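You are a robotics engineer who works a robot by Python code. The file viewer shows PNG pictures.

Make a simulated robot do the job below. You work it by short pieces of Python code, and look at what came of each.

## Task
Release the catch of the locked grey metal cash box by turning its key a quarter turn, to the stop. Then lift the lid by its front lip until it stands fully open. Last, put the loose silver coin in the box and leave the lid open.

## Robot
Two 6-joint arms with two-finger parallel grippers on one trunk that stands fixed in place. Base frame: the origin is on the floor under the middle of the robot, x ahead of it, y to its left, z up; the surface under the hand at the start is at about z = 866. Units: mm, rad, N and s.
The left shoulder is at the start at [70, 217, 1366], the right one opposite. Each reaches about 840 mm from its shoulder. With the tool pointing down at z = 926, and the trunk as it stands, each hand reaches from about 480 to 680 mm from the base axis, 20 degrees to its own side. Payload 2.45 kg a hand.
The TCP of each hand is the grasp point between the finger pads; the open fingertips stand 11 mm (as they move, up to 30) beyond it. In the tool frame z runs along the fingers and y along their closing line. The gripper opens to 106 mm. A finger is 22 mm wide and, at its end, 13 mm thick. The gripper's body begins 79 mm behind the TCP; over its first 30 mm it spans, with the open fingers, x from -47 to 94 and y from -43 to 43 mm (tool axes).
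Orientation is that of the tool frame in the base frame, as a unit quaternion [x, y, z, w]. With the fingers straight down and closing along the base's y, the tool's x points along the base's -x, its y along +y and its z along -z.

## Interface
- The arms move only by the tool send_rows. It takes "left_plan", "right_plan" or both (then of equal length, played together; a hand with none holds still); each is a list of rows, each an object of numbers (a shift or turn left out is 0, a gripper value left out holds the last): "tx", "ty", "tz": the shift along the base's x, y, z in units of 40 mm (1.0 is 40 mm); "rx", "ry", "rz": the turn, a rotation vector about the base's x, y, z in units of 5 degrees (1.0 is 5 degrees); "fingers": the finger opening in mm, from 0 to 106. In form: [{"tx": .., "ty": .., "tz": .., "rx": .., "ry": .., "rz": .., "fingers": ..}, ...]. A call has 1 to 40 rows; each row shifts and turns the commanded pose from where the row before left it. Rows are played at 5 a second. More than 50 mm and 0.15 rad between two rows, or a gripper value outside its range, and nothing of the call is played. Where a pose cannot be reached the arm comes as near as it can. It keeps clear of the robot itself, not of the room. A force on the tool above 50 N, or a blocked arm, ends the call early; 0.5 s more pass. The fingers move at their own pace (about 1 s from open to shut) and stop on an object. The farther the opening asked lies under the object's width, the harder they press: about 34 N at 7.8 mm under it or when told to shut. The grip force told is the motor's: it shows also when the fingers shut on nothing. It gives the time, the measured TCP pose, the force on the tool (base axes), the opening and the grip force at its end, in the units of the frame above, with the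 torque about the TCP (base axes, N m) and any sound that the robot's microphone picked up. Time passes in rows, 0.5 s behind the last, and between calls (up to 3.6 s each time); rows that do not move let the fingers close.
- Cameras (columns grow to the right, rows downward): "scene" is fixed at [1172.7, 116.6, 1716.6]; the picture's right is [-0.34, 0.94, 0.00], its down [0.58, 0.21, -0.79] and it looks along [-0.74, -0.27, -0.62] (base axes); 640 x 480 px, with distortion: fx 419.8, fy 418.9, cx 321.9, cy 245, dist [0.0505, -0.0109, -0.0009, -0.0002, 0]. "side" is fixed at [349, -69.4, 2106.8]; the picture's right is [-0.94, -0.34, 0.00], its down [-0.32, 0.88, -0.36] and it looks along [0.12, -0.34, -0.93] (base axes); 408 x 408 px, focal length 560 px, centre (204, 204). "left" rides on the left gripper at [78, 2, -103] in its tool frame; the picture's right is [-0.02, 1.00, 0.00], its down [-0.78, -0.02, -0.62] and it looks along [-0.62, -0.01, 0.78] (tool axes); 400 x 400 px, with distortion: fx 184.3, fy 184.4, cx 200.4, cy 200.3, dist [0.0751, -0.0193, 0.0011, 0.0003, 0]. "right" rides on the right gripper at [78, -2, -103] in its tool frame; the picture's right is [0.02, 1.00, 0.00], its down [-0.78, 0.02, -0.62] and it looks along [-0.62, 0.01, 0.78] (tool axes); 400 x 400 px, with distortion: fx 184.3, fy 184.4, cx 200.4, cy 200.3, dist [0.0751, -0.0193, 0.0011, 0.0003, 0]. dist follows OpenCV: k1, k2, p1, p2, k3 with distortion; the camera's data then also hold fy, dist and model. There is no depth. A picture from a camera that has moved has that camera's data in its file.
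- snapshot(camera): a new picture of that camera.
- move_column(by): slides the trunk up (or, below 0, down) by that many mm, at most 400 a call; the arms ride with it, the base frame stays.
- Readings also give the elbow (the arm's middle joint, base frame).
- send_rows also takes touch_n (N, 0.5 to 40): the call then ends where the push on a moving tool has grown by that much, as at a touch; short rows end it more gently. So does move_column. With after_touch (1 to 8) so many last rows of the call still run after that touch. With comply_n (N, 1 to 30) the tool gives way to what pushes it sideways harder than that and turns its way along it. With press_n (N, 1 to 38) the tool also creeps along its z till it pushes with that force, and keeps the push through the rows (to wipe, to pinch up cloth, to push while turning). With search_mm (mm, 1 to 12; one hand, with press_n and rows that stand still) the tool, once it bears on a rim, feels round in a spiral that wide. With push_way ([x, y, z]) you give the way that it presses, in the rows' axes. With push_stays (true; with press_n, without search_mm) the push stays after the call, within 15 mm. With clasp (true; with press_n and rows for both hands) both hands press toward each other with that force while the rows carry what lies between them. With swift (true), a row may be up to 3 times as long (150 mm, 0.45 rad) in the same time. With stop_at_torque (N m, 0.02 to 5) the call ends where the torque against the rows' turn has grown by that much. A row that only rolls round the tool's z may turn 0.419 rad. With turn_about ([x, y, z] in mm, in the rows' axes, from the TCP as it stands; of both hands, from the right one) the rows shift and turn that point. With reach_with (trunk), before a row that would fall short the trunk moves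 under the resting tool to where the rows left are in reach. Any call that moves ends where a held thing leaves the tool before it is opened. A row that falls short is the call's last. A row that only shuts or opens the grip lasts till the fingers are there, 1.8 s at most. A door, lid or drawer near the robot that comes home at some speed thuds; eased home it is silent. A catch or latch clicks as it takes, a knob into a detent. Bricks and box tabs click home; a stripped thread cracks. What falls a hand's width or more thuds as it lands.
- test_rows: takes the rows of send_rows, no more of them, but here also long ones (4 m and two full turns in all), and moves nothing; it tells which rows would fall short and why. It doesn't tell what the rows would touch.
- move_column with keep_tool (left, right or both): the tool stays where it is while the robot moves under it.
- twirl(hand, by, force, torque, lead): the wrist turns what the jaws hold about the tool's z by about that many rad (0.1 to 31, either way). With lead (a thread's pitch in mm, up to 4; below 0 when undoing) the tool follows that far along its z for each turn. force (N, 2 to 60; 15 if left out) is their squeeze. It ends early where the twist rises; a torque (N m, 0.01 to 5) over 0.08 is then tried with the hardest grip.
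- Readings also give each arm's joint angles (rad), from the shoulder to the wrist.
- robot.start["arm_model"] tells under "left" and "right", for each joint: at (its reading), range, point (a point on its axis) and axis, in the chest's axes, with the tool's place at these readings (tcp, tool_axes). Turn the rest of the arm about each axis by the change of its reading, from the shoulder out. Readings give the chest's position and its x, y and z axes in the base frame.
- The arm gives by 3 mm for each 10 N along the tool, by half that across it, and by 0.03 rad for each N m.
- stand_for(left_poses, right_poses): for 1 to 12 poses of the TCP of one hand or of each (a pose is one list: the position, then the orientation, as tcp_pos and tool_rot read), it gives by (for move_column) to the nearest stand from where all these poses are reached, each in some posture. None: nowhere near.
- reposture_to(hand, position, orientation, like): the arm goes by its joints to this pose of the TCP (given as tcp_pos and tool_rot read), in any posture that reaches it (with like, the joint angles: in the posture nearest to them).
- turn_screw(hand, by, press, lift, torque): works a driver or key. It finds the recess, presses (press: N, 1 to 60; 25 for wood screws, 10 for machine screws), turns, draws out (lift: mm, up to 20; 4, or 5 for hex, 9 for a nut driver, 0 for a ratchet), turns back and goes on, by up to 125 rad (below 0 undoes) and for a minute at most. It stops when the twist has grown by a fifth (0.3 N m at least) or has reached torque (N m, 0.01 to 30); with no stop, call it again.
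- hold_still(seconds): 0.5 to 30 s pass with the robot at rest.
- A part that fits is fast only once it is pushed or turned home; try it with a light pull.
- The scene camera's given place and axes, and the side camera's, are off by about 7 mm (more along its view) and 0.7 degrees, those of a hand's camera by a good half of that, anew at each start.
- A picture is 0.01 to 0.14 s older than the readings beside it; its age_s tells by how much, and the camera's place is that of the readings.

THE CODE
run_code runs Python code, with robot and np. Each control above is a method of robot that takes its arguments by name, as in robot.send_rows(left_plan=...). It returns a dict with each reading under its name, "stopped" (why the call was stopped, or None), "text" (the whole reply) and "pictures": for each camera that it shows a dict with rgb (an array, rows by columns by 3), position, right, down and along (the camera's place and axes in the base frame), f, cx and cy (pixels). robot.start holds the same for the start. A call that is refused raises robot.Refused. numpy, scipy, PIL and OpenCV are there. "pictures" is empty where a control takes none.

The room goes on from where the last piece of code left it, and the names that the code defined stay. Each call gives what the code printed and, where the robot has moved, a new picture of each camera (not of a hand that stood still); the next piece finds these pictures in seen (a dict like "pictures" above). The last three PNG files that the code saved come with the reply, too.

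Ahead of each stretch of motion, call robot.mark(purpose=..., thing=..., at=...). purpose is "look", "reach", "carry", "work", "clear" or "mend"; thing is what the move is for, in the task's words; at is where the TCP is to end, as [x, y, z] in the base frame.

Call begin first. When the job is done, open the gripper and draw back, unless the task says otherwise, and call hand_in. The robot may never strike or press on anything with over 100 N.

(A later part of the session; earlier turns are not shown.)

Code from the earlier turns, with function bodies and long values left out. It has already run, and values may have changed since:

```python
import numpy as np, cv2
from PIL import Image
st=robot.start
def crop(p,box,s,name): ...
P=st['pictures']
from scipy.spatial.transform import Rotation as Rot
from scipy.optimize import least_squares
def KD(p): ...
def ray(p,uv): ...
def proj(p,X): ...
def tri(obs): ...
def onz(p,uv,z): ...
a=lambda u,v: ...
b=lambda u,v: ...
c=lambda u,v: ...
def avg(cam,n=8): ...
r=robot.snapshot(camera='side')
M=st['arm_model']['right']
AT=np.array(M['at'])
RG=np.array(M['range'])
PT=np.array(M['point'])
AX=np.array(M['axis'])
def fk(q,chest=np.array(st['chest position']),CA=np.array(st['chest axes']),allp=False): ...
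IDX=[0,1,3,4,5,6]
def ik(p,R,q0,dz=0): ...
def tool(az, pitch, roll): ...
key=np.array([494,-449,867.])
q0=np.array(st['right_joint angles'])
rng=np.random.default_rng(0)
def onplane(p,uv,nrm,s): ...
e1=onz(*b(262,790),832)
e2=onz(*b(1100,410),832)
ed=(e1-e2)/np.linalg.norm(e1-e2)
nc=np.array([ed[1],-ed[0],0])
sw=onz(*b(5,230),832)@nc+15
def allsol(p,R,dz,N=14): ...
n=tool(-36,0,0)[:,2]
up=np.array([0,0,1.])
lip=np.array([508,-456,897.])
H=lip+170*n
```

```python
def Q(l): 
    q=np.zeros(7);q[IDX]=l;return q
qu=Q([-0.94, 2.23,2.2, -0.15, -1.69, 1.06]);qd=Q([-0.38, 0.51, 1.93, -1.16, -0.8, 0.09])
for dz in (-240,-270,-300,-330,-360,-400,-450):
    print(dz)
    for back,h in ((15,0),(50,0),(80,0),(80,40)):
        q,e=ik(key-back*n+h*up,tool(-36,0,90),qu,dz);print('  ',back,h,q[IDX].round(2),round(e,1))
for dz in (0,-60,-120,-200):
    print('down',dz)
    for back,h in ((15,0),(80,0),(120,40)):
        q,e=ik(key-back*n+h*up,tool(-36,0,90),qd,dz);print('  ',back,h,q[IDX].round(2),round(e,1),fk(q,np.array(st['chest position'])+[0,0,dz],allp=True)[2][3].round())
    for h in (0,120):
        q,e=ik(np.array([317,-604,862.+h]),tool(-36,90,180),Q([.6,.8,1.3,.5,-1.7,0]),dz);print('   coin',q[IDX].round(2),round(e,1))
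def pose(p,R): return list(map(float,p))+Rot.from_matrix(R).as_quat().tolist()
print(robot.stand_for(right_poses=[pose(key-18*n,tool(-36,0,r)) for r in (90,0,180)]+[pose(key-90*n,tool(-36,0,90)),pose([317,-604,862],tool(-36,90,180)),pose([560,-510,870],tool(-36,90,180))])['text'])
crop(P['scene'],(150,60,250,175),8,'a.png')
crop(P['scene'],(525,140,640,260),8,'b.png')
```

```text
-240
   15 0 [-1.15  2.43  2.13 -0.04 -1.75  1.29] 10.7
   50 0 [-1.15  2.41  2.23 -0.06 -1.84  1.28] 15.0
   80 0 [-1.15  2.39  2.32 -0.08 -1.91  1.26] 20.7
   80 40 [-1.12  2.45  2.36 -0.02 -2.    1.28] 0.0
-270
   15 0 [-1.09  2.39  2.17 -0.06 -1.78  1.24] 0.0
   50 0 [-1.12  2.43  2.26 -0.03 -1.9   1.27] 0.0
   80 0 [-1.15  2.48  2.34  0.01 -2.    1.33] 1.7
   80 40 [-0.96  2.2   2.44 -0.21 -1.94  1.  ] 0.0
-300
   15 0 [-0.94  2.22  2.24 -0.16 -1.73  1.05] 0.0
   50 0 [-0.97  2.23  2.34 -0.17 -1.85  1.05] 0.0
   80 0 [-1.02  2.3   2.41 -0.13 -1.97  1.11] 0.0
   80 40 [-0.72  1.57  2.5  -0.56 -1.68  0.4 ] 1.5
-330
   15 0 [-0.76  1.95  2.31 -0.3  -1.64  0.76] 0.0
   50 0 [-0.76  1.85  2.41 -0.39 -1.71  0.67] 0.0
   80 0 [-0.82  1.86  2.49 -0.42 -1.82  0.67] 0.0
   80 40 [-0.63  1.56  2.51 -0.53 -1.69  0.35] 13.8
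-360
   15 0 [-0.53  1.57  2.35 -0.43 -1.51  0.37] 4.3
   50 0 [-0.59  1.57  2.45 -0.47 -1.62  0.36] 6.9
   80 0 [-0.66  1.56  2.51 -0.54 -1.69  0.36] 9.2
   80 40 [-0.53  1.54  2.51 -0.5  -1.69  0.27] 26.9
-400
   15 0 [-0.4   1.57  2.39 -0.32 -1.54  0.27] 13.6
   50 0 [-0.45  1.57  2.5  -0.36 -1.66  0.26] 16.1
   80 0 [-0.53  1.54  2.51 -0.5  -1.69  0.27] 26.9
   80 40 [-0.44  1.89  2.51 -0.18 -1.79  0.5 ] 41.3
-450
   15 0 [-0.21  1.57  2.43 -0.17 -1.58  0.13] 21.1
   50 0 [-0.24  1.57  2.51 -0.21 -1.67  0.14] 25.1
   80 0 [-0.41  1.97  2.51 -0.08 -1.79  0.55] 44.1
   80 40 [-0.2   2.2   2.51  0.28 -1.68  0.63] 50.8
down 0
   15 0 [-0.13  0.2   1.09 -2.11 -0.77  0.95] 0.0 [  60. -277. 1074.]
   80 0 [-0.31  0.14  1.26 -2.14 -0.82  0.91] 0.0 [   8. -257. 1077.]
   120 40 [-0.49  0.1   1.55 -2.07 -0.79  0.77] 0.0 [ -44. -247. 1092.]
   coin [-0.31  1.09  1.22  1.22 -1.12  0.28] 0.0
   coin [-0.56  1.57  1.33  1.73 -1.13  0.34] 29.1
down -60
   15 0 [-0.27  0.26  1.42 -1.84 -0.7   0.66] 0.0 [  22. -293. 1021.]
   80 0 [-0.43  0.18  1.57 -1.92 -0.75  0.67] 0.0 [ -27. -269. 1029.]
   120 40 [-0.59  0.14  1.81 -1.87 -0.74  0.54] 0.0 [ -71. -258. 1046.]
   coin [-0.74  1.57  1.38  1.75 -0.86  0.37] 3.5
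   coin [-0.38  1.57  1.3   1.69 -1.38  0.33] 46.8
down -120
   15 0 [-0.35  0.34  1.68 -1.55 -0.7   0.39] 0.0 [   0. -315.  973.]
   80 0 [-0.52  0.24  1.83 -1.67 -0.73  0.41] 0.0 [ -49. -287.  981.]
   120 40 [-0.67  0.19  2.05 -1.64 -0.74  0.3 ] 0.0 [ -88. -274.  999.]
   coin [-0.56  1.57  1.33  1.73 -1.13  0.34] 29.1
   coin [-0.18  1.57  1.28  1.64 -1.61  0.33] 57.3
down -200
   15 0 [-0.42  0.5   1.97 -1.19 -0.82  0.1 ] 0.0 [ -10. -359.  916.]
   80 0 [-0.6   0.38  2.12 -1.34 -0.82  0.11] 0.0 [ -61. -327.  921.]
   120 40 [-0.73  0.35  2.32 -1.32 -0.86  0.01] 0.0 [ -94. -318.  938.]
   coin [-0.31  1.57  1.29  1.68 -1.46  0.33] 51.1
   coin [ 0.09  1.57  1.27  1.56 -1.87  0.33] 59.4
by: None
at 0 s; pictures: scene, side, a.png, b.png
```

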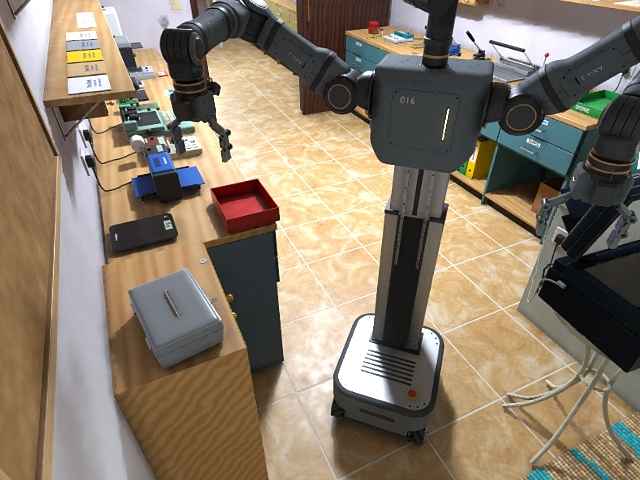

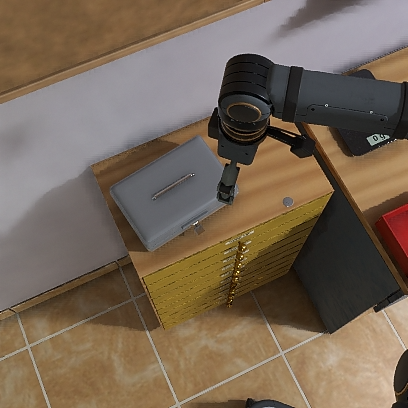

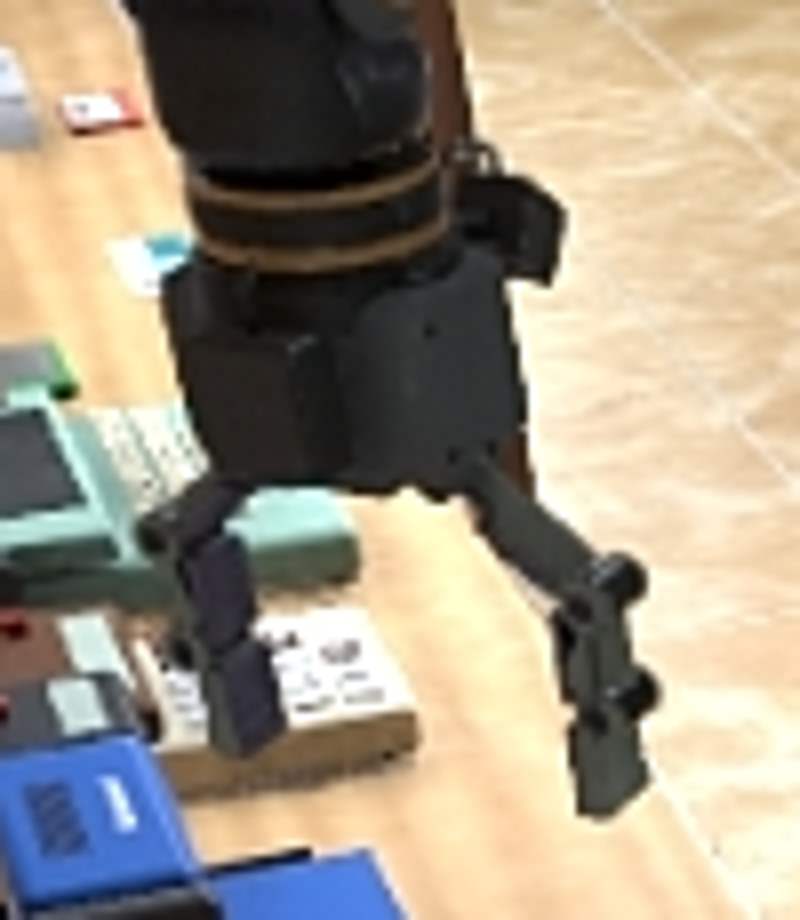

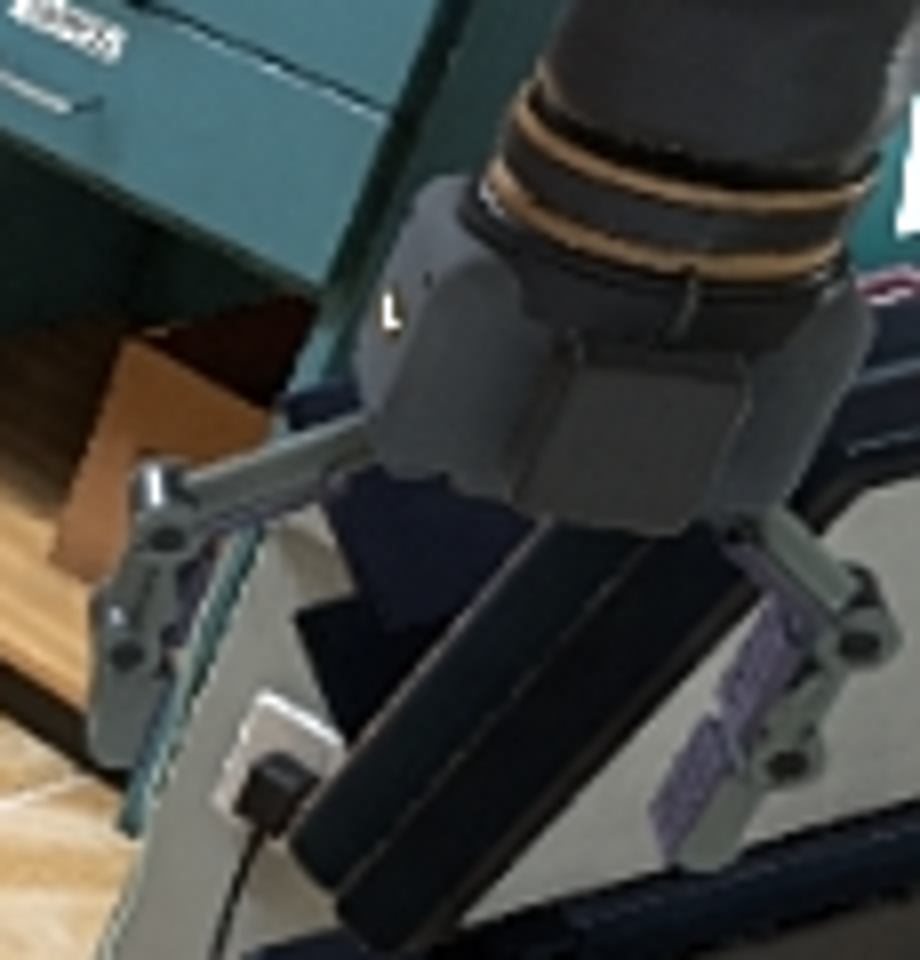

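```python
for back,h,pit in ((100,110,15),(90,130,25)):
    pv=key-back*n+h*up
    qv,e=ik(pv,tool(-36,pit,90),qd,0);print(pv,qv.round(2),e)
    for s in np.linspace(0,1,11):
        p,T,pts=fk(q0+(qv-q0)*s,allp=True)
        d=pv-st['right_tcp_pos'];u=np.clip((p-st['right_tcp_pos'])@d/(d@d),0,1)
        print(round(s,1),p.round(),T[:,2].round(2),pts[3].round(),pts[5].round(),round(np.linalg.norm(p-st['right_tcp_pos']-u*d)))
for dz in (0,-80):
  for pe in (20,35,50):
    q=qd
    for ang in (0,25,50,75,90,105,115):
        t=np.radians(ang);R=tool(-36,pe*ang/105,90);p=H-170*np.cos(t)*n+170*np.sin(t)*up-20*R[:,2]
        q,e=ik(p,R,q,dz);print(dz,pe,ang,q[IDX].round(2),round(e,1))
```

```text
[ 413.098 -390.221  977.   ] [-0.6   0.28  0.    2.02 -1.13 -0.74 -0.04] 4.911438549826082e-13
0.0 [ 416. -446. 1311.] [ 0. -0. -1.] [  92. -468. 1528.] [ 415. -446. 1528.] 3
0.1 [ 436. -487. 1242.] [ 0.06 -0.12 -0.99] [ 102. -493. 1477.] [ 423. -461. 1457.] 55
0.2 [ 453. -515. 1176.] [ 0.14 -0.23 -0.96] [ 104. -509. 1422.] [ 423. -466. 1386.] 97
0.3 [ 466. -529. 1117.] [ 0.23 -0.31 -0.92] [ 100. -515. 1365.] [ 415. -461. 1317.] 124
0.4 [ 475. -531. 1065.] [ 0.34 -0.38 -0.86] [  88. -510. 1309.] [ 400. -449. 1252.] 137
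0.5 [ 478. -522. 1024.] [ 0.45 -0.43 -0.78] [  69. -495. 1257.] [ 380. -429. 1194.] 137
0.6 [ 475. -504.  994.] [ 0.55 -0.47 -0.69] [  45. -471. 1211.] [ 355. -403. 1144.] 125
0.7 [ 466. -480.  975.] [ 0.64 -0.5  -0.59] [  18. -438. 1172.] [ 327. -372. 1102.] 103
0.8 [ 451. -452.  967.] [ 0.71 -0.53 -0.47] [ -12. -397. 1142.] [ 298. -338. 1070.] 73
0.9 [ 433. -422.  969.] [ 0.75 -0.55 -0.36] [ -41. -350. 1123.] [ 270. -303. 1047.] 38
1.0 [ 413. -390.  977.] [ 0.78 -0.57 -0.26] [ -68. -298. 1114.] [ 244. -267. 1033.] 0
[ 421.188 -396.099  997.   ] [-0.58  0.46  0.    2.16 -0.67 -0.94 -0.3 ] 3.11111742410446e-13
0.0 [ 416. -446. 1311.] [ 0. -0. -1.] [  92. -468. 1528.] [ 415. -446. 1528.] 3
0.1 [ 429. -476. 1245.] [ 0.03 -0.1  -0.99] [ 102. -491. 1482.] [ 423. -455. 1461.] 41
0.2 [ 440. -494. 1182.] [ 0.08 -0.18 -0.98] [ 105. -507. 1433.] [ 422. -455. 1395.] 71
0.3 [ 449. -502. 1125.] [ 0.16 -0.25 -0.96] [ 102. -514. 1382.] [ 415. -448. 1332.] 89
0.4 [ 456. -499. 1075.] [ 0.25 -0.3  -0.92] [  93. -513. 1331.] [ 401. -434. 1275.] 95
0.5 [ 459. -487. 1034.] [ 0.35 -0.34 -0.87] [  77. -504. 1282.] [ 383. -414. 1224.] 93
0.6 [ 460. -470. 1005.] [ 0.46 -0.37 -0.81] [  57. -487. 1238.] [ 361. -391. 1181.] 82
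0.7 [ 457. -450.  987.] [ 0.55 -0.4  -0.73] [  32. -462. 1199.] [ 336. -364. 1146.] 65
0.8 [ 449. -430.  981.] [ 0.64 -0.43 -0.64] [   5. -430. 1167.] [ 311. -336. 1119.] 47
0.9 [ 437. -412.  984.] [ 0.7  -0.48 -0.53] [ -24. -393. 1144.] [ 286. -308. 1100.] 26
1.0 [ 421. -396.  997.] [ 0.73 -0.53 -0.42] [ -52. -350. 1128.] [ 262. -280. 1089.] 0
0 20 0 [-0.17  0.23  1.24 -1.98 -0.72  0.81] 0.0
0 20 25 [-0.27  0.36  1.61 -1.39 -0.65  0.28] 0.0
0 20 50 [-0.2   0.53  1.74 -0.86 -0.72 -0.11] 0.0
0 20 75 [ 0.    0.62  1.64 -0.5  -0.73 -0.38] 0.0
0 20 90 [ 0.17  0.61  1.47 -0.35 -0.69 -0.55] 0.0
0 20 105 [ 0.36  0.57  1.24 -0.25 -0.61 -0.72] 0.0
0 20 115 [ 0.5   0.54  1.03 -0.22 -0.54 -0.81] 0.0
0 35 0 [-0.17  0.23  1.24 -1.98 -0.72  0.81] 0.0
0 35 25 [-0.29  0.38  1.67 -1.22 -0.66  0.14] 0.0
0 35 50 [-0.19  0.6   1.8  -0.58 -0.8  -0.3 ] 0.0
0 35 75 [ 0.06  0.69  1.67 -0.15 -0.89 -0.61] 0.0
0 35 90 [ 0.27  0.66  1.48  0.01 -0.9  -0.83] 0.0
0 35 105 [ 0.5   0.6   1.2   0.09 -0.88 -1.03] 0.0
0 35 115 [ 0.67  0.56  0.94  0.1  -0.83 -1.15] 0.0
0 50 0 [-0.17  0.23  1.24 -1.98 -0.72  0.81] 0.0
0 50 25 [-0.29  0.41  1.71 -1.04 -0.67  0.  ] 0.0
0 50 50 [-0.17  0.66  1.84 -0.33 -0.9  -0.43] 0.0
0 50 75 [ 0.16  0.73  1.65  0.11 -1.06 -0.79] 0.0
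0 50 90 [ 0.42  0.66  1.39  0.21 -1.12 -1.02] 0.0
0 50 105 [ 0.73  0.58  0.99  0.21 -1.12 -1.23] 0.0
0 50 115 [ 1.05  0.53  0.49  0.14 -0.99 -1.37] 0.0
-80 20 0 [-0.31  0.32  1.61 -1.59 -0.69  0.43] 0.0
-80 20 25 [-0.34  0.51  1.89 -1.03 -0.78 -0.  ] 0.0
-80 20 50 [-0.22  0.74  1.96 -0.58 -0.92 -0.22] 0.0
-80 20 75 [ 0.03  0.79  1.81 -0.27 -0.91 -0.46] 0.0
-80 20 90 [ 0.21  0.74  1.63 -0.15 -0.86 -0.66] 0.0
-80 20 105 [ 0.39  0.66  1.41 -0.08 -0.8  -0.83] 0.0
-80 20 115 [ 0.52  0.62  1.23 -0.06 -0.74 -0.93] 0.0
-80 35 0 [-0.31  0.32  1.61 -1.59 -0.69  0.43] 0.0
-80 35 25 [-0.34  0.55  1.93 -0.88 -0.82 -0.1 ] 0.0
-80 35 50 [-0.2   0.83  2.   -0.34 -1.01 -0.31] 0.0
-80 35 75 [ 0.11  0.84  1.81  0.03 -1.06 -0.64] 0.0
-80 35 90 [ 0.34  0.76  1.6   0.13 -1.08 -0.88] 0.0
-80 35 105 [ 0.57  0.66  1.32  0.16 -1.07 -1.07] 0.0
-80 35 115 [ 0.73  0.61  1.08  0.15 -1.03 -1.19] 0.0
-80 50 0 [-0.31  0.32  1.61 -1.59 -0.69  0.43] 0.0
-80 50 25 [-0.34  0.6   1.97 -0.74 -0.86 -0.17] 0.0
-80 50 50 [-0.16  0.91  2.01 -0.12 -1.09 -0.38] 0.0
-80 50 75 [ 0.24  0.84  1.76  0.24 -1.23 -0.8 ] 0.0
-80 50 90 [ 0.52  0.72  1.47  0.28 -1.3  -1.05] 0.0
-80 50 105 [ 0.82  0.62  1.08  0.22 -1.3  -1.26] 0.0
-80 50 115 [ 1.09  0.56  0.67  0.14 -1.21 -1.38] 0.0
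at 0 s; pictures: none, as the robot has not moved
```

```python
pv=key-100*n+115*up;Rv=tool(-36,20,90)
qv,e=ik(pv,Rv,qd,0);print(qv,e)
robot.mark(purpose='reach',thing='key',at=pv.round().tolist())
r=robot.reposture_to(hand='right',position=pv.tolist(),orientation=Rot.from_matrix(Rv).as_quat().tolist(),like=qv.tolist())
print(r['text']);last=r
```

```text
[-0.607  0.335  0.     2.094 -0.914 -0.807 -0.191] 2.811727121733377e-13
clock: 4.5
left_tcp_pos: [401.9, 338.8, 1256.9]
left_tool_rot: [0.0, 1.0, 0.0, -0.001]
left_contact_force: [0.4, 0.4, 0.3]
left_torque: [-0.02, -0.02, 0.01]
left_grip_width: 106.0
left_grasp_force: 0.0
left_joint angles: [-0.033, 2.346, 0.0, 2.072, 2.267, -1.199, 0.377]
left_elbow: [104.1, 430.6, 1574.4]
right_tcp_pos: [414.1, -389.1, 981.0]
right_tool_rot: [-0.371, 0.729, -0.512, 0.261]
right_contact_force: [0.1, -0.3, -0.6]
right_torque: [-0.01, 0.0, 0.03]
right_grip_width: 105.8
right_grasp_force: 0.1
right_joint angles: [-0.611, 0.337, 0.0, 2.096, -0.92, -0.81, -0.183]
right_elbow: [-68.0, -315.4, 1122.0]
trunk travel left (down, up): [-839.0, 101.0]
chest position: [2.8, 1.1, 1366.5]
chest axes: [[1.0, 0.0, -0.0014], [0.0, 1.0, -0.0003], [0.0014, 0.0003, 1.0]]
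at 4 s; pictures: scene, right, side
```

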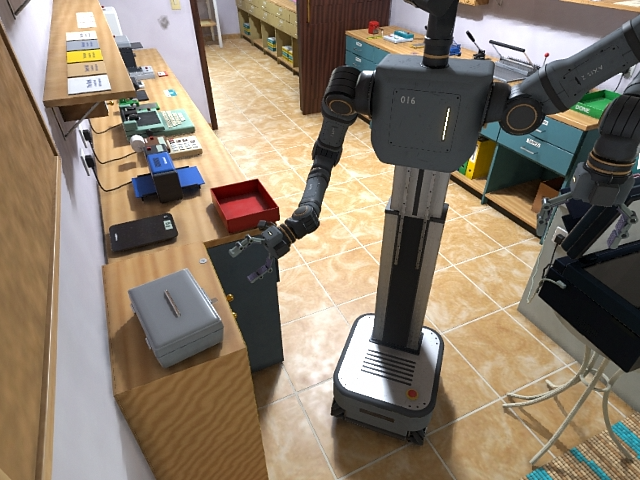

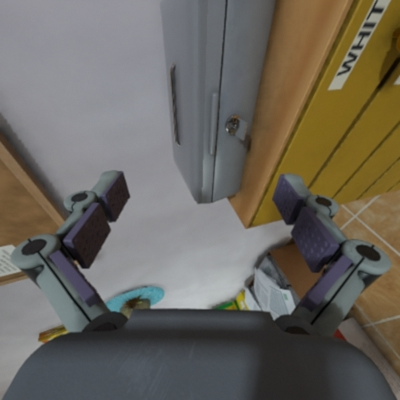

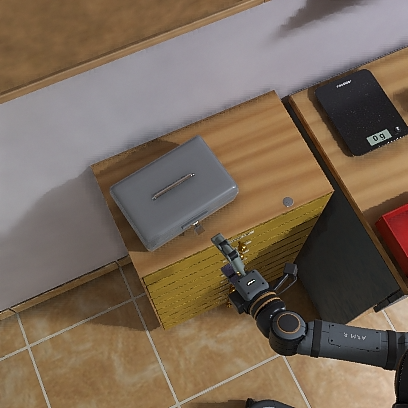

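```python
def avg(cam,n=6):
    ps=[robot.snapshot(camera=cam) for _ in range(n)]
    p=dict(ps[-1]['pictures'][cam]); p['rgb']=np.mean([q['pictures'][cam]['rgb'].astype(float) for q in ps],0).round().astype(np.uint8)
    return p
V1={k:avg(k,4) for k in ('right','scene','side')}
print({k:v for k,v in V1['right'].items() if k!='rgb'})
from PIL import ImageDraw
def crop(p,box,s,name,pts=None,gain=1,lines=None):
    im=Image.fromarray(np.clip(p['rgb'].astype(float)*gain,0,255).astype(np.uint8)).crop(box)
    im=im.resize((im.width*s,im.height*s),Image.BICUBIC)
    d=ImageDraw.Draw(im)
    f=lambda X:[((u+.5-box[0])*s-.5,(v+.5-box[1])*s-.5) for u,v in proj(p,X)]
    if pts is not None:
        for u,v in f(pts): d.ellipse([u-3,v-3,u+3,v+3],outline=(255,0,0))
    if lines is not None:
        for L in lines: d.line(f(L),fill=(0,255,0))
    im.save(name)
    return lambda u,v:(p,(box[0]+(u+.5)/s-.5,box[1]+(v+.5)/s-.5))
d1=crop(V1['right'],(195,80,275,170),11,'a.png',gain=1.5)
d2=crop(V1['right'],(140,0,360,240),4,'b.png',gain=1.3)
d3=crop(V1['scene'],(190,200,310,320),8,'c.png')
```

```text
{'position': array([ 288.8, -395.8, 1018.2]), 'right': array([-0.288,  0.183, -0.94 ]), 'down': array([-0.014,  0.981,  0.195]), 'along': array([ 0.957,  0.069, -0.28 ]), 'f': 184.3, 'cx': 200.4, 'cy': 200.3, 'fy': 184.4, 'dist': array([ 0.075, -0.019,  0.001,  0.   ,  0.   ]), 'model': 'radial', 'age_s': 0.038}
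at 4 s; pictures: a.png, b.png, c.png
```

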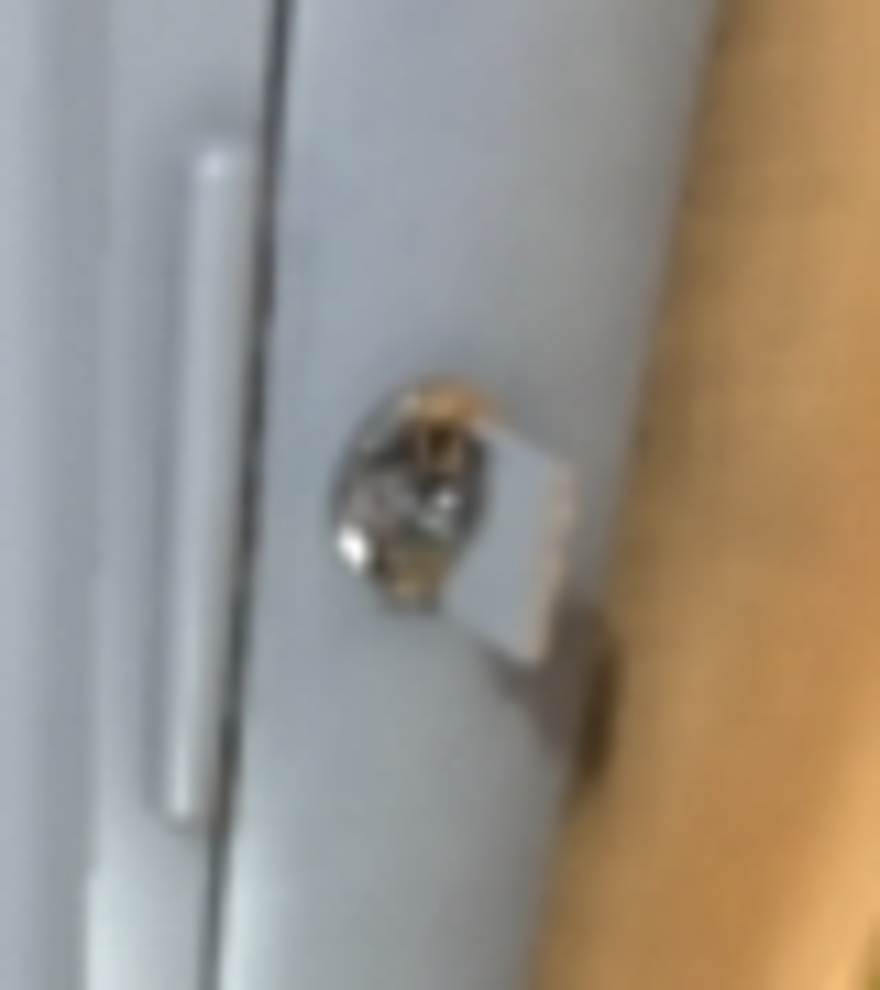

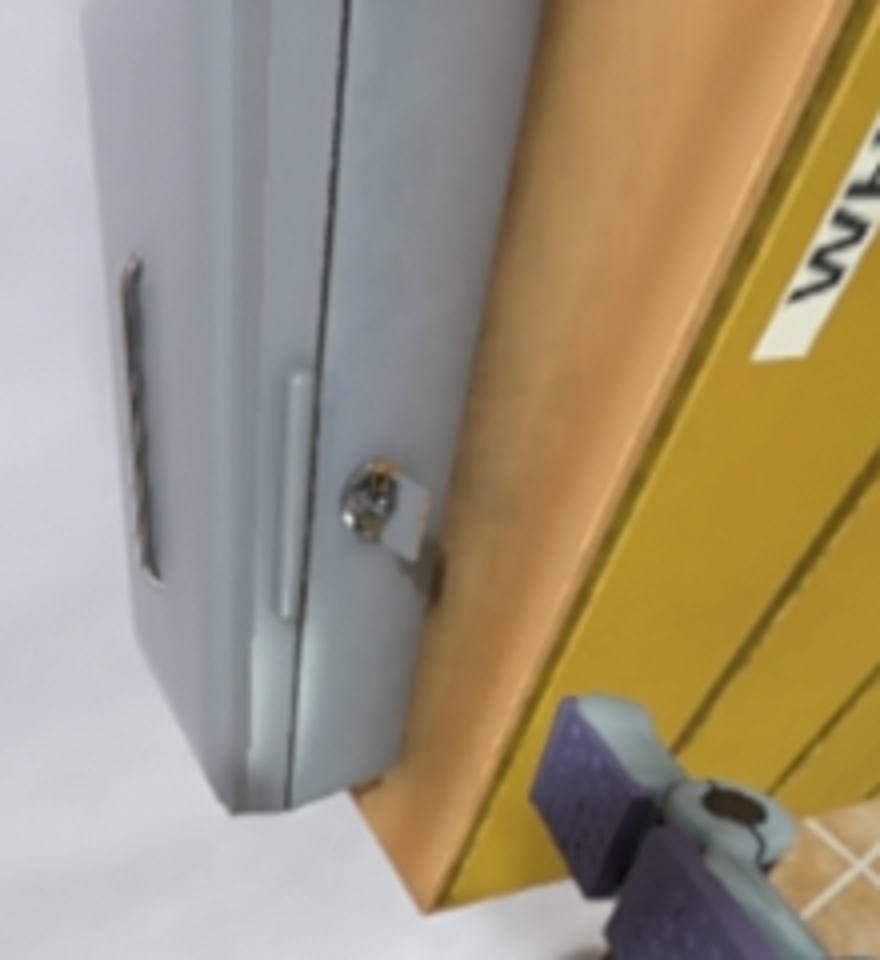

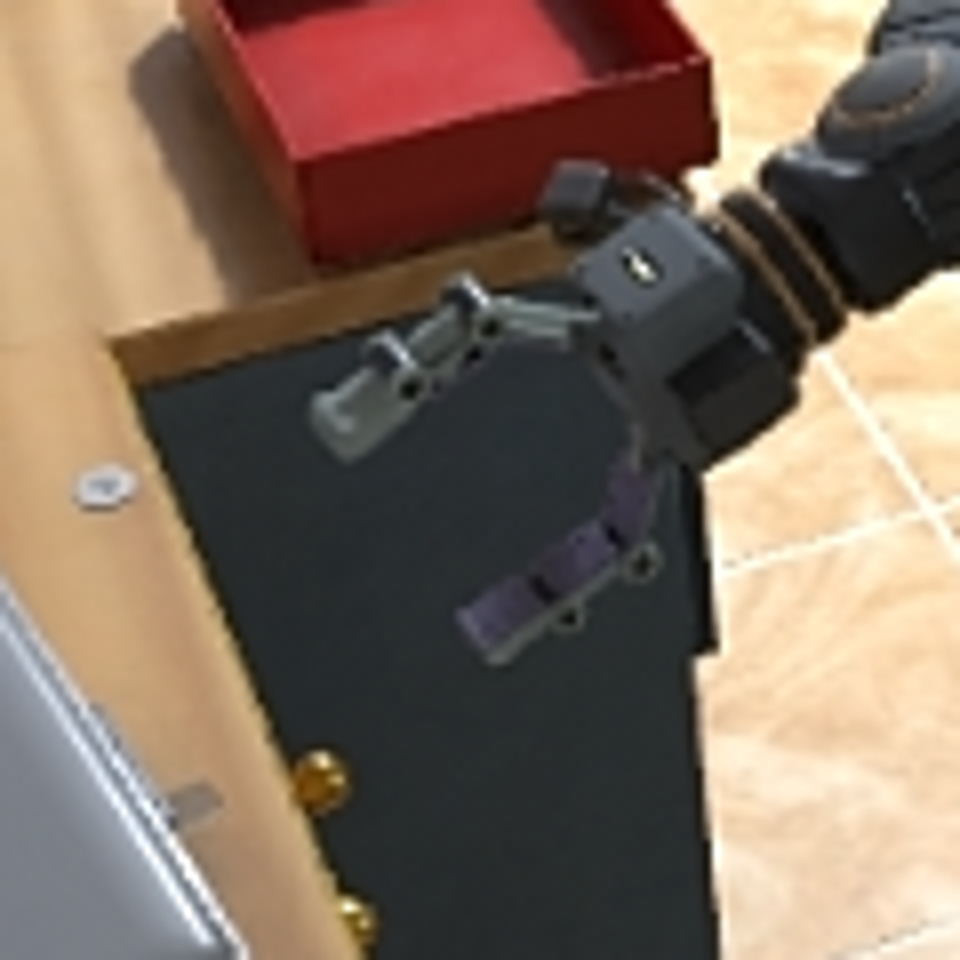

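```python
def cur(r): return np.array(r['right_tcp_pos'],float),Rot.from_quat(r['right_tool_rot']).as_matrix()
p1,R1=cur(last);p0,R0=cur(st)
tp=np.array([[sx*11,sy*53,z] for sx in (1,-1) for sy in (1,-1) for z in (11,-15)])
f1=crop(V1['right'],(55,160,145,275),8,'a.png',pts=p1+tp@R1.T,gain=1.5)
f2=crop(V1['right'],(260,160,350,275),8,'b.png',pts=p1+tp@R1.T,gain=1.5)
f3=crop(V1['side'],(170,185,310,320),7,'c.png',pts=p1+tp@R1.T,gain=1.3)
```

```text
at 4 s; pictures: a.png, b.png, c.png
```

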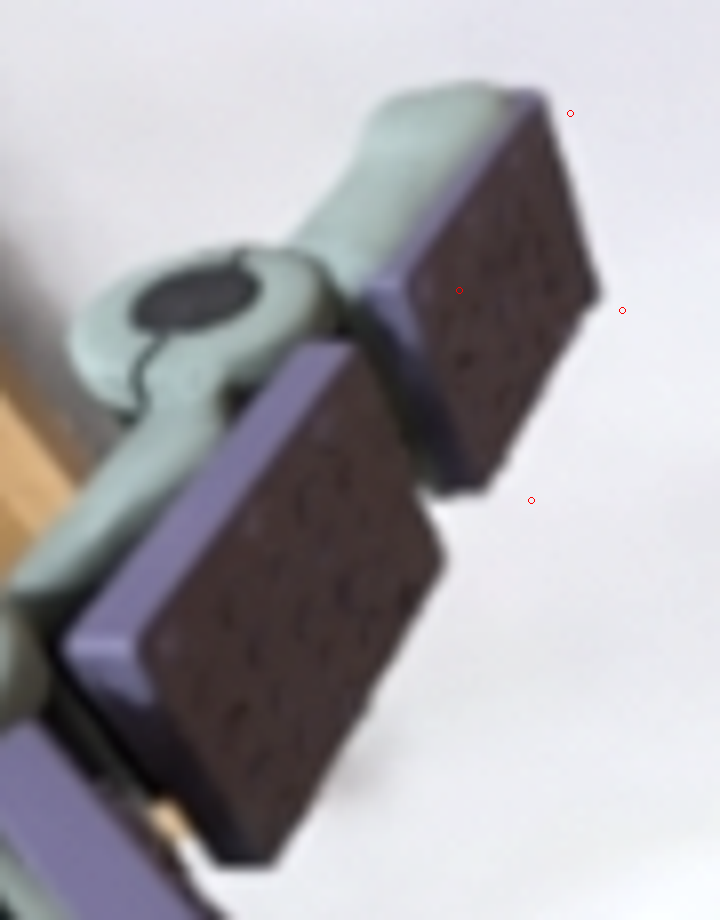

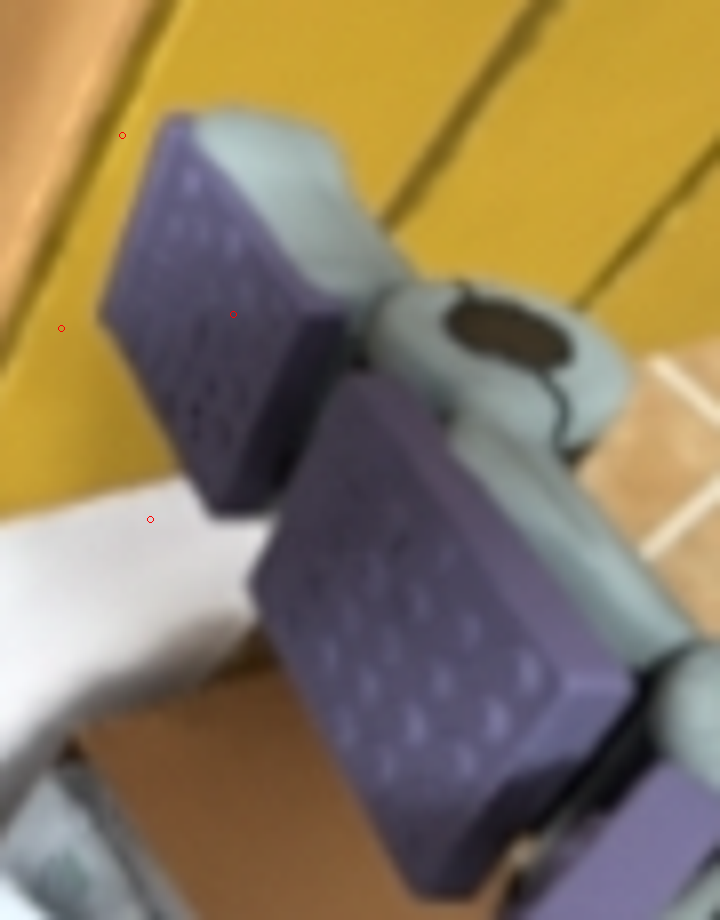

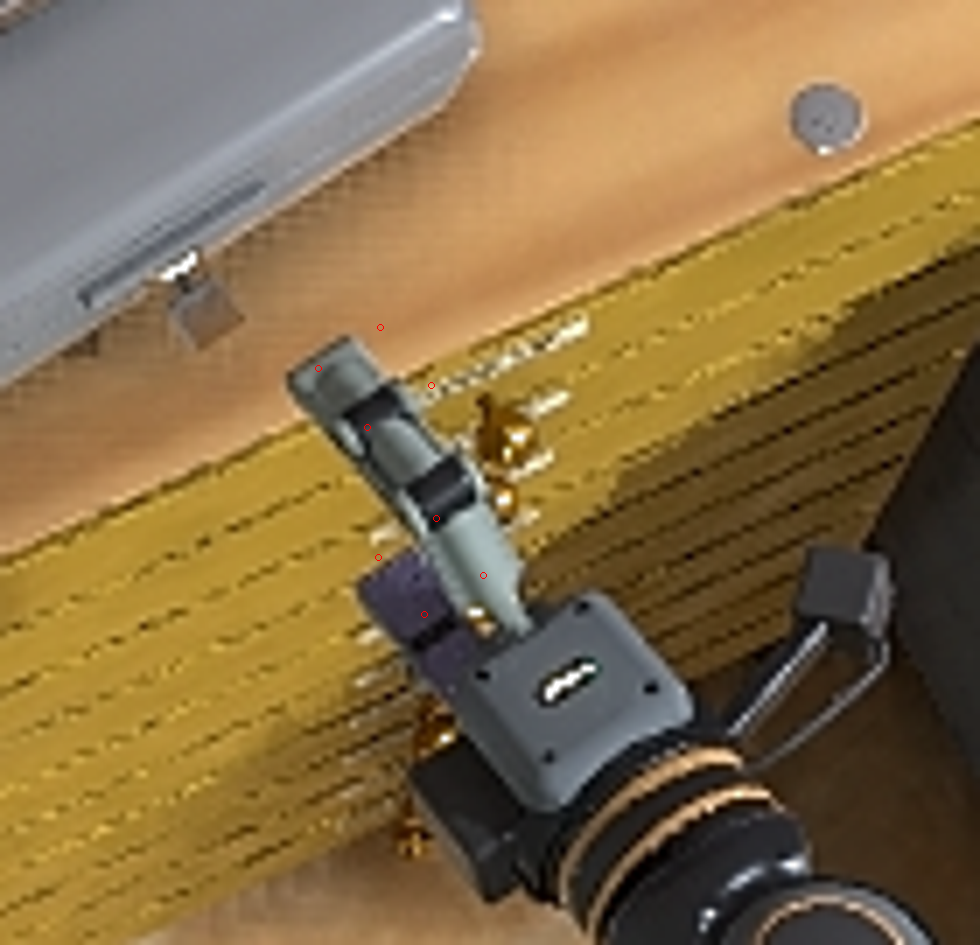

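```python
import copy
P['right']['pose']=(p0,R0);V1['right']['pose']=(p1,R1)
for k in ('right','scene','side'):
    P[k]['cam']=k;V1[k]['cam']=k;P[k]['pose']=(p0,R0);V1[k]['pose']=(p1,R1)
g=lambda u,v:(P['right'],(175+(u+.5)/18-.5,105+(v+.5)/18-.5))
W={
 'coin':[a(619,185),b(990,409),c(154,144)],
 'keyR':[d1(570,470),f3(244,318),g(435,205),d3(207,783)],
 'keyL':[d1(535,662),f3(198,350),g(530,285),d3(222,808)],
 'keyC':[d1(507,540),f3(206,312),g(440,302),a(686,422)],
 'h1':[a(398,364),b(513,272),c(300,745),d2(131,268)],
 'h2':[a(474,512),b(320,388),c(455,850),d2(150,572)],
 'cab':[a(876,706),b(262,790),c(722,750),d2(425,912)],
 'cabB':[b(5,230),c(400,1018),(P['scene'],(114.2,396))],
 'lipR':[a(612,350),b(588,458),c(423,613),d1(220,155)],
 'lipL':[b(460,541),c(539,697),d1(182,818)],
 'knob':[a(780,403),b(765,638),c(464,348)],
}
# tool points: (sx, sy, which z), obs, weight
TP=[((1,-1,0),f1(548,93),1),((-1,-1,0),f1(602,297),1),((1,-1,1),f1(402,277),1),((-1,-1,1),f1(485,492),1),
((1,-1,2),f1(355,343),1),((-1,-1,2),f1(448,563),1),((1,-1,3),f1(135,640),1),((-1,-1,3),f1(272,868),1),
((1,1,0),f2(168,115),1),((-1,1,0),f2(98,315),1),((1,1,1),f2(305,303),1),((-1,1,1),f2(213,517),1),
((1,1,2),f2(350,372),1),((-1,1,2),f2(248,590),1),((1,1,3),f2(563,685),1),((-1,1,3),f2(415,898),1),
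((1,1,0),d3(455,615),1),((-1,1,0),d3(488,655),1),((-1,-1,0),d3(345,462),.7),
((-1,1,0),f3(358,588),1),((1,1,0),f3(415,550),.7),((-1,-1,0),f3(287,378),.5),((1,-1,0),f3(350,337),.5)]
CI={'right':0,'scene':6,'side':12}
def fix(p,x):
    i=CI[p['cam']];q=dict(p);A=np.stack([p['right'],p['down'],p['along']],1)
    q['position']=p['position']+A@x[i:i+3];A=A@Rot.from_rotvec(np.radians(x[i+3:i+6])).as_matrix()
    q['right'],q['down'],q['along']=A.T
    return q
def BA(extra=None):
    names=list(W)
    def res(x):
        r=[x[0:3]/3,x[3:6]/.35,x[6:9]/[6,6,10],x[9:12]/.6,x[12:15]/[6,6,10],x[15:18]/.6]
        hx,hy,hy2=x[18:21];zs=x[21:25]
        r.append([(hx-11)/.5,(hy-53)/.7,(hy2-hy)/.7,(zs[0]-11)/1])
        for (sx,sy,k),(p,uv),w in TP:
            pp,RR=p['pose'];r.append((proj(fix(p,x),pp+RR@[sx*hx,sy*(hy if k<2 else hy2),zs[k]])[0]-uv)*w/.6)
        for j,nm in enumerate(names):
            for p,uv in W[nm]: r.append((proj(fix(p,x),x[25+3*j:28+3*j])[0]-uv)/.6)
        X={nm:x[25+3*j:28+3*j] for j,nm in enumerate(names)}
        r.append([(X['cab'][2]-X['cabB'][2])/1.5,(X['coin'][2]-2-X['cab'][2])/1.5,(X['h1'][2]-X['h2'][2])/1,(X['lipR'][2]-X['lipL'][2])/.7])
        if extra: r.append(extra(X))
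        return np.concatenate(r)
    x0=np.r_[np.zeros(18),11,53,53,11,-15,-20,-45,np.concatenate([tri(W[k])[0] for k in names])]
    s=least_squares(res,x0,loss='soft_l1');x=s.x
    sd=np.sqrt(np.diag(np.linalg.inv(s.jac.T@s.jac)))
    print('rms',np.sqrt(np.mean(s.fun**2)),'\ncams',x[:18].reshape(3,6).round(2),'tool',x[18:25].round(1))
    X={nm:x[25+3*j:28+3*j] for j,nm in enumerate(names)}
    for j,nm in enumerate(names): print(nm,X[nm].round(1),sd[25+3*j:28+3*j].round(1),[round(float(np.linalg.norm(proj(fix(p,x),X[nm])[0]-uv)),1) for p,uv in W[nm]])
    return x,X
cx_,X=BA()
for u,v in (('h1','h2'),('lipR','lipL'),('keyR','keyL')):
    d=X[v]-X[u];print(u,np.linalg.norm(d),np.degrees(np.arctan2(d[1],d[0]))-90)
```

```text
rms 0.7530578501025905 
cams [[  0.63   1.87   3.48  -0.35  -0.48  -0.17]
 [ -3.92 -12.11   7.     0.59  -0.06   0.3 ]
 [  3.85   0.09   3.64   0.27   0.24   0.05]] tool [ 10.8  54.6  55.1   9.2 -17.8 -24.9 -50.4]
coin [ 318.2 -598.1  866. ] [2.  1.5 2. ] [0.2, 0.3, 0.1]
keyR [ 475.9 -452.9  897.6] [1.7 0.9 1.1] [0.2, 0.4, 0.6, 0.3]
keyL [ 486.2 -437.7  898.5] [1.7 0.9 1.1] [0.2, 0.3, 0.5, 0.8]
keyC [ 487.8 -450.6  898.6] [1.7 0.8 1.1] [0.0, 0.4, 0.2, 0.3]
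h1 [ 541.3 -551.5  951.1] [1.7 1.1 0.9] [0.4, 0.2, 0.2, 0.1]
h2 [ 602.1 -471.4  950.8] [1.9 1.1 1. ] [0.7, 0.5, 0.4, 0.5]
cab [ 577.3 -309.6  863.9] [2.1 1.4 1.5] [0.7, 1.1, 0.5, 0.5]
cabB [ 797.1 -524.6  863.7] [2.7 2.3 1.9] [0.5, 0.8, 0.2]
lipR [ 482.2 -487.4  926.6] [1.6 0.9 0.8] [0.5, 0.3, 0.1, 0.0]
lipL [ 522.6 -432.2  926.4] [1.7 1.1 0.9] [0.2, 1.6, 0.5]
knob [ 385.9 -471.3  809.6] [2.  1.5 3.2] [0.5, 0.3, 0.2]
h1 100.49993394542177 -37.21671246569105
lipR 68.38371173400805 -36.202739949197266
keyR 18.380974370577544 -34.3249322666767
at 4 s; pictures: none, as the robot has not moved
```

```python
cx_,X=BA(lambda X:[(X['cab'][2]-866)/1.5])
def intool(ob,axis,val):
    p,uv=ob;o,d=ray(fix(p,cx_),uv);pp,RR=p['pose'];o=RR.T@(o-pp);d=RR.T@d
    return (o+d*(val-o[axis])/d[axis]).round(1)
for xx in (8,11):
    print('knuckle',intool(f2(510,330),0,xx),intool(f2(635,385),0,xx-1),intool(f1(195,298),0,xx),intool(f1(70,345),0,xx-1),'2nd',intool((V1['right'],(368,253)),0,xx),intool((V1['right'],(390,262)),0,xx-1))
def rows_to(wps,r=None,step=30,ang=0.13,start=None):
    # wps: list of (pos,R,fingers[,n])
    p,R=start if start is not None else cur(r or last);f=(r or last)['right_grip_width'];out=[]
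    for w in wps:
        dp=np.array(w[0],float)-p;rv=Rot.from_matrix(w[1]@R.T).as_rotvec()
        N=w[3] if len(w)>3 else max(1,int(np.ceil(max(np.linalg.norm(dp)/step,np.linalg.norm(rv)/ang))))
        for i in range(N):
            row=dict(zip(('tx','ty','tz','rx','ry','rz'),map(float,np.r_[dp/N/40,np.degrees(rv)/N/5])))
            if w[2] is not None: row['fingers']=float(w[2])
            out.append(row)
        p,R=np.array(w[0],float),w[1]
    return out
AZ=-36.5;n=tool(AZ,0,0)[:,2];wl=np.cross(up,n)
key=X['keyC'].copy();Rk=tool(AZ,0,90)
plan=rows_to([(key-82*n+25*up,tool(AZ,3,90),16,5),(key-60*n,Rk,16,3)])
print(robot.test_rows(right_plan=plan+rows_to([(key-20*n,Rk,None,2),(key-20*n,tool(AZ,0,185),None,4)],start=(key-60*n,Rk)))['text'])
```

```text
rms 0.7529206178017316 
cams [[  0.64   1.88   3.68  -0.33  -0.48  -0.17]
 [ -4.15 -11.16   8.83   0.63  -0.06   0.34]
 [  3.65   0.22   4.68   0.28   0.26   0.06]] tool [ 10.8  54.5  55.    9.2 -17.7 -24.9 -50.3]
coin [ 318.2 -597.8  866.8] [2.1 1.5 1.8] [0.1, 0.4, 0.2]
keyR [ 475.7 -452.8  897.8] [1.7 0.9 1.1] [0.2, 0.4, 0.6, 0.3]
keyL [ 486.1 -437.7  898.7] [1.7 0.9 1.1] [0.3, 0.3, 0.5, 0.8]
keyC [ 487.7 -450.5  898.8] [1.7 0.8 1.1] [0.1, 0.4, 0.2, 0.3]
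h1 [ 541.1 -551.3  951.2] [1.7 1.1 0.9] [0.5, 0.3, 0.2, 0.1]
h2 [ 601.9 -471.4  950.8] [1.9 1.1 1. ] [0.7, 0.5, 0.4, 0.5]
cab [ 576.5 -309.9  864.8] [2.  1.4 1.2] [1.1, 1.0, 0.6, 0.3]
cabB [ 796.5 -524.3  864.5] [2.7 2.2 1.7] [0.5, 0.7, 0.3]
lipR [ 482.1 -487.3  926.6] [1.6 0.9 0.8] [0.5, 0.3, 0.1, 0.0]
lipL [ 522.5 -432.3  926.5] [1.7 1.1 0.9] [0.2, 1.6, 0.5]
knob [ 385.9 -471.3  810. ] [2.  1.5 3.2] [0.5, 0.3, 0.2]
knuckle [  8.   70.7 -16.3] [  7.   77.1 -21. ] [  8.  -70.1 -17. ] [  7.  -76.6 -21.3] 2nd [  8.   70.9 -51.7] [  7.   77.8 -55. ]
knuckle [ 11.   67.5 -20.2] [ 10.   73.7 -24.6] [ 11.  -67.1 -20.8] [ 10.  -73.3 -24.8] 2nd [ 11.   67.7 -54. ] [ 10.   74.3 -57.1]
every row is in reach
at 4 s; pictures: scene, side
```

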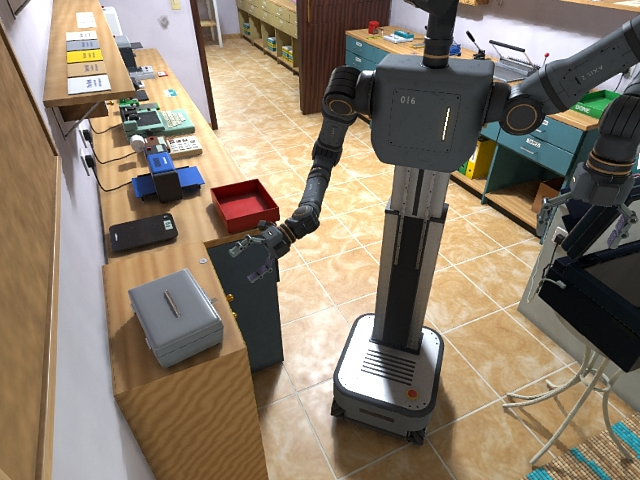

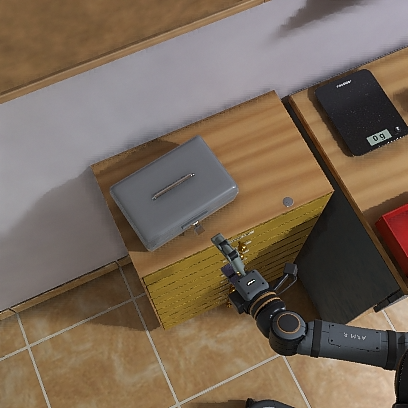

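```python
def go(plan,**kw):
    global last
    last=robot.send_rows(right_plan=plan,**kw)
    print('\n'.join(l for l in last['text'].split('\n') if not l.startswith(('left_','chest axes','trunk tr'))));print('stopped:',last['stopped'])
    return last
def view(cam,n=3):
    p=avg(cam,n);p['cam']=cam;p['pose']=cur(last);return p
robot.mark(purpose='reach',thing='key',at=(key-60*n).round().tolist())
go(rows_to([(key-85*n+25*up,tool(AZ,3,90),15,5),(key-60*n,Rk,15,3)]))
V2={k:view(k) for k in ('right','scene','side')}
p2,R2=cur(last)
pts=[X[k] for k in ('keyC','keyR','keyL','lipR','lipL','cab')]
crop(fix(V2['right'],cx_),(130,70,270,250),6,'a.png',pts=pts+[p2+R2@[sx*11,sy*7.5,25] for sx in (1,-1) for sy in (1,-1)],gain=1.3)
crop(fix(V2['side'],cx_),(170,200,270,300),9,'b.png',pts=pts,gain=1.3)
crop(fix(V2['scene'],cx_),(195,250,295,330),9,'c.png',pts=pts)
```

```text
clock: 6.5
right_tcp_pos: [439.0, -415.5, 899.3]
right_tool_rot: [-0.321, 0.632, -0.63, 0.317]
right_contact_force: [-0.1, 0.2, -0.3]
right_torque: [-0.01, 0.01, 0.0]
right_grip_width: 15.4
right_grasp_force: 0.1
right_joint angles: [-0.361, 0.192, 0.0, 1.428, -1.972, -0.761, 0.764]
right_elbow: [-6.8, -272.6, 1084.4]
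right joints allow a turn about the tool's z of: [2.094, -3.665]
chest position: [3.0, -0.3, 1365.6]
stopped: None
at 7 s; pictures: scene, right, side, a.png, b.png, c.png
```

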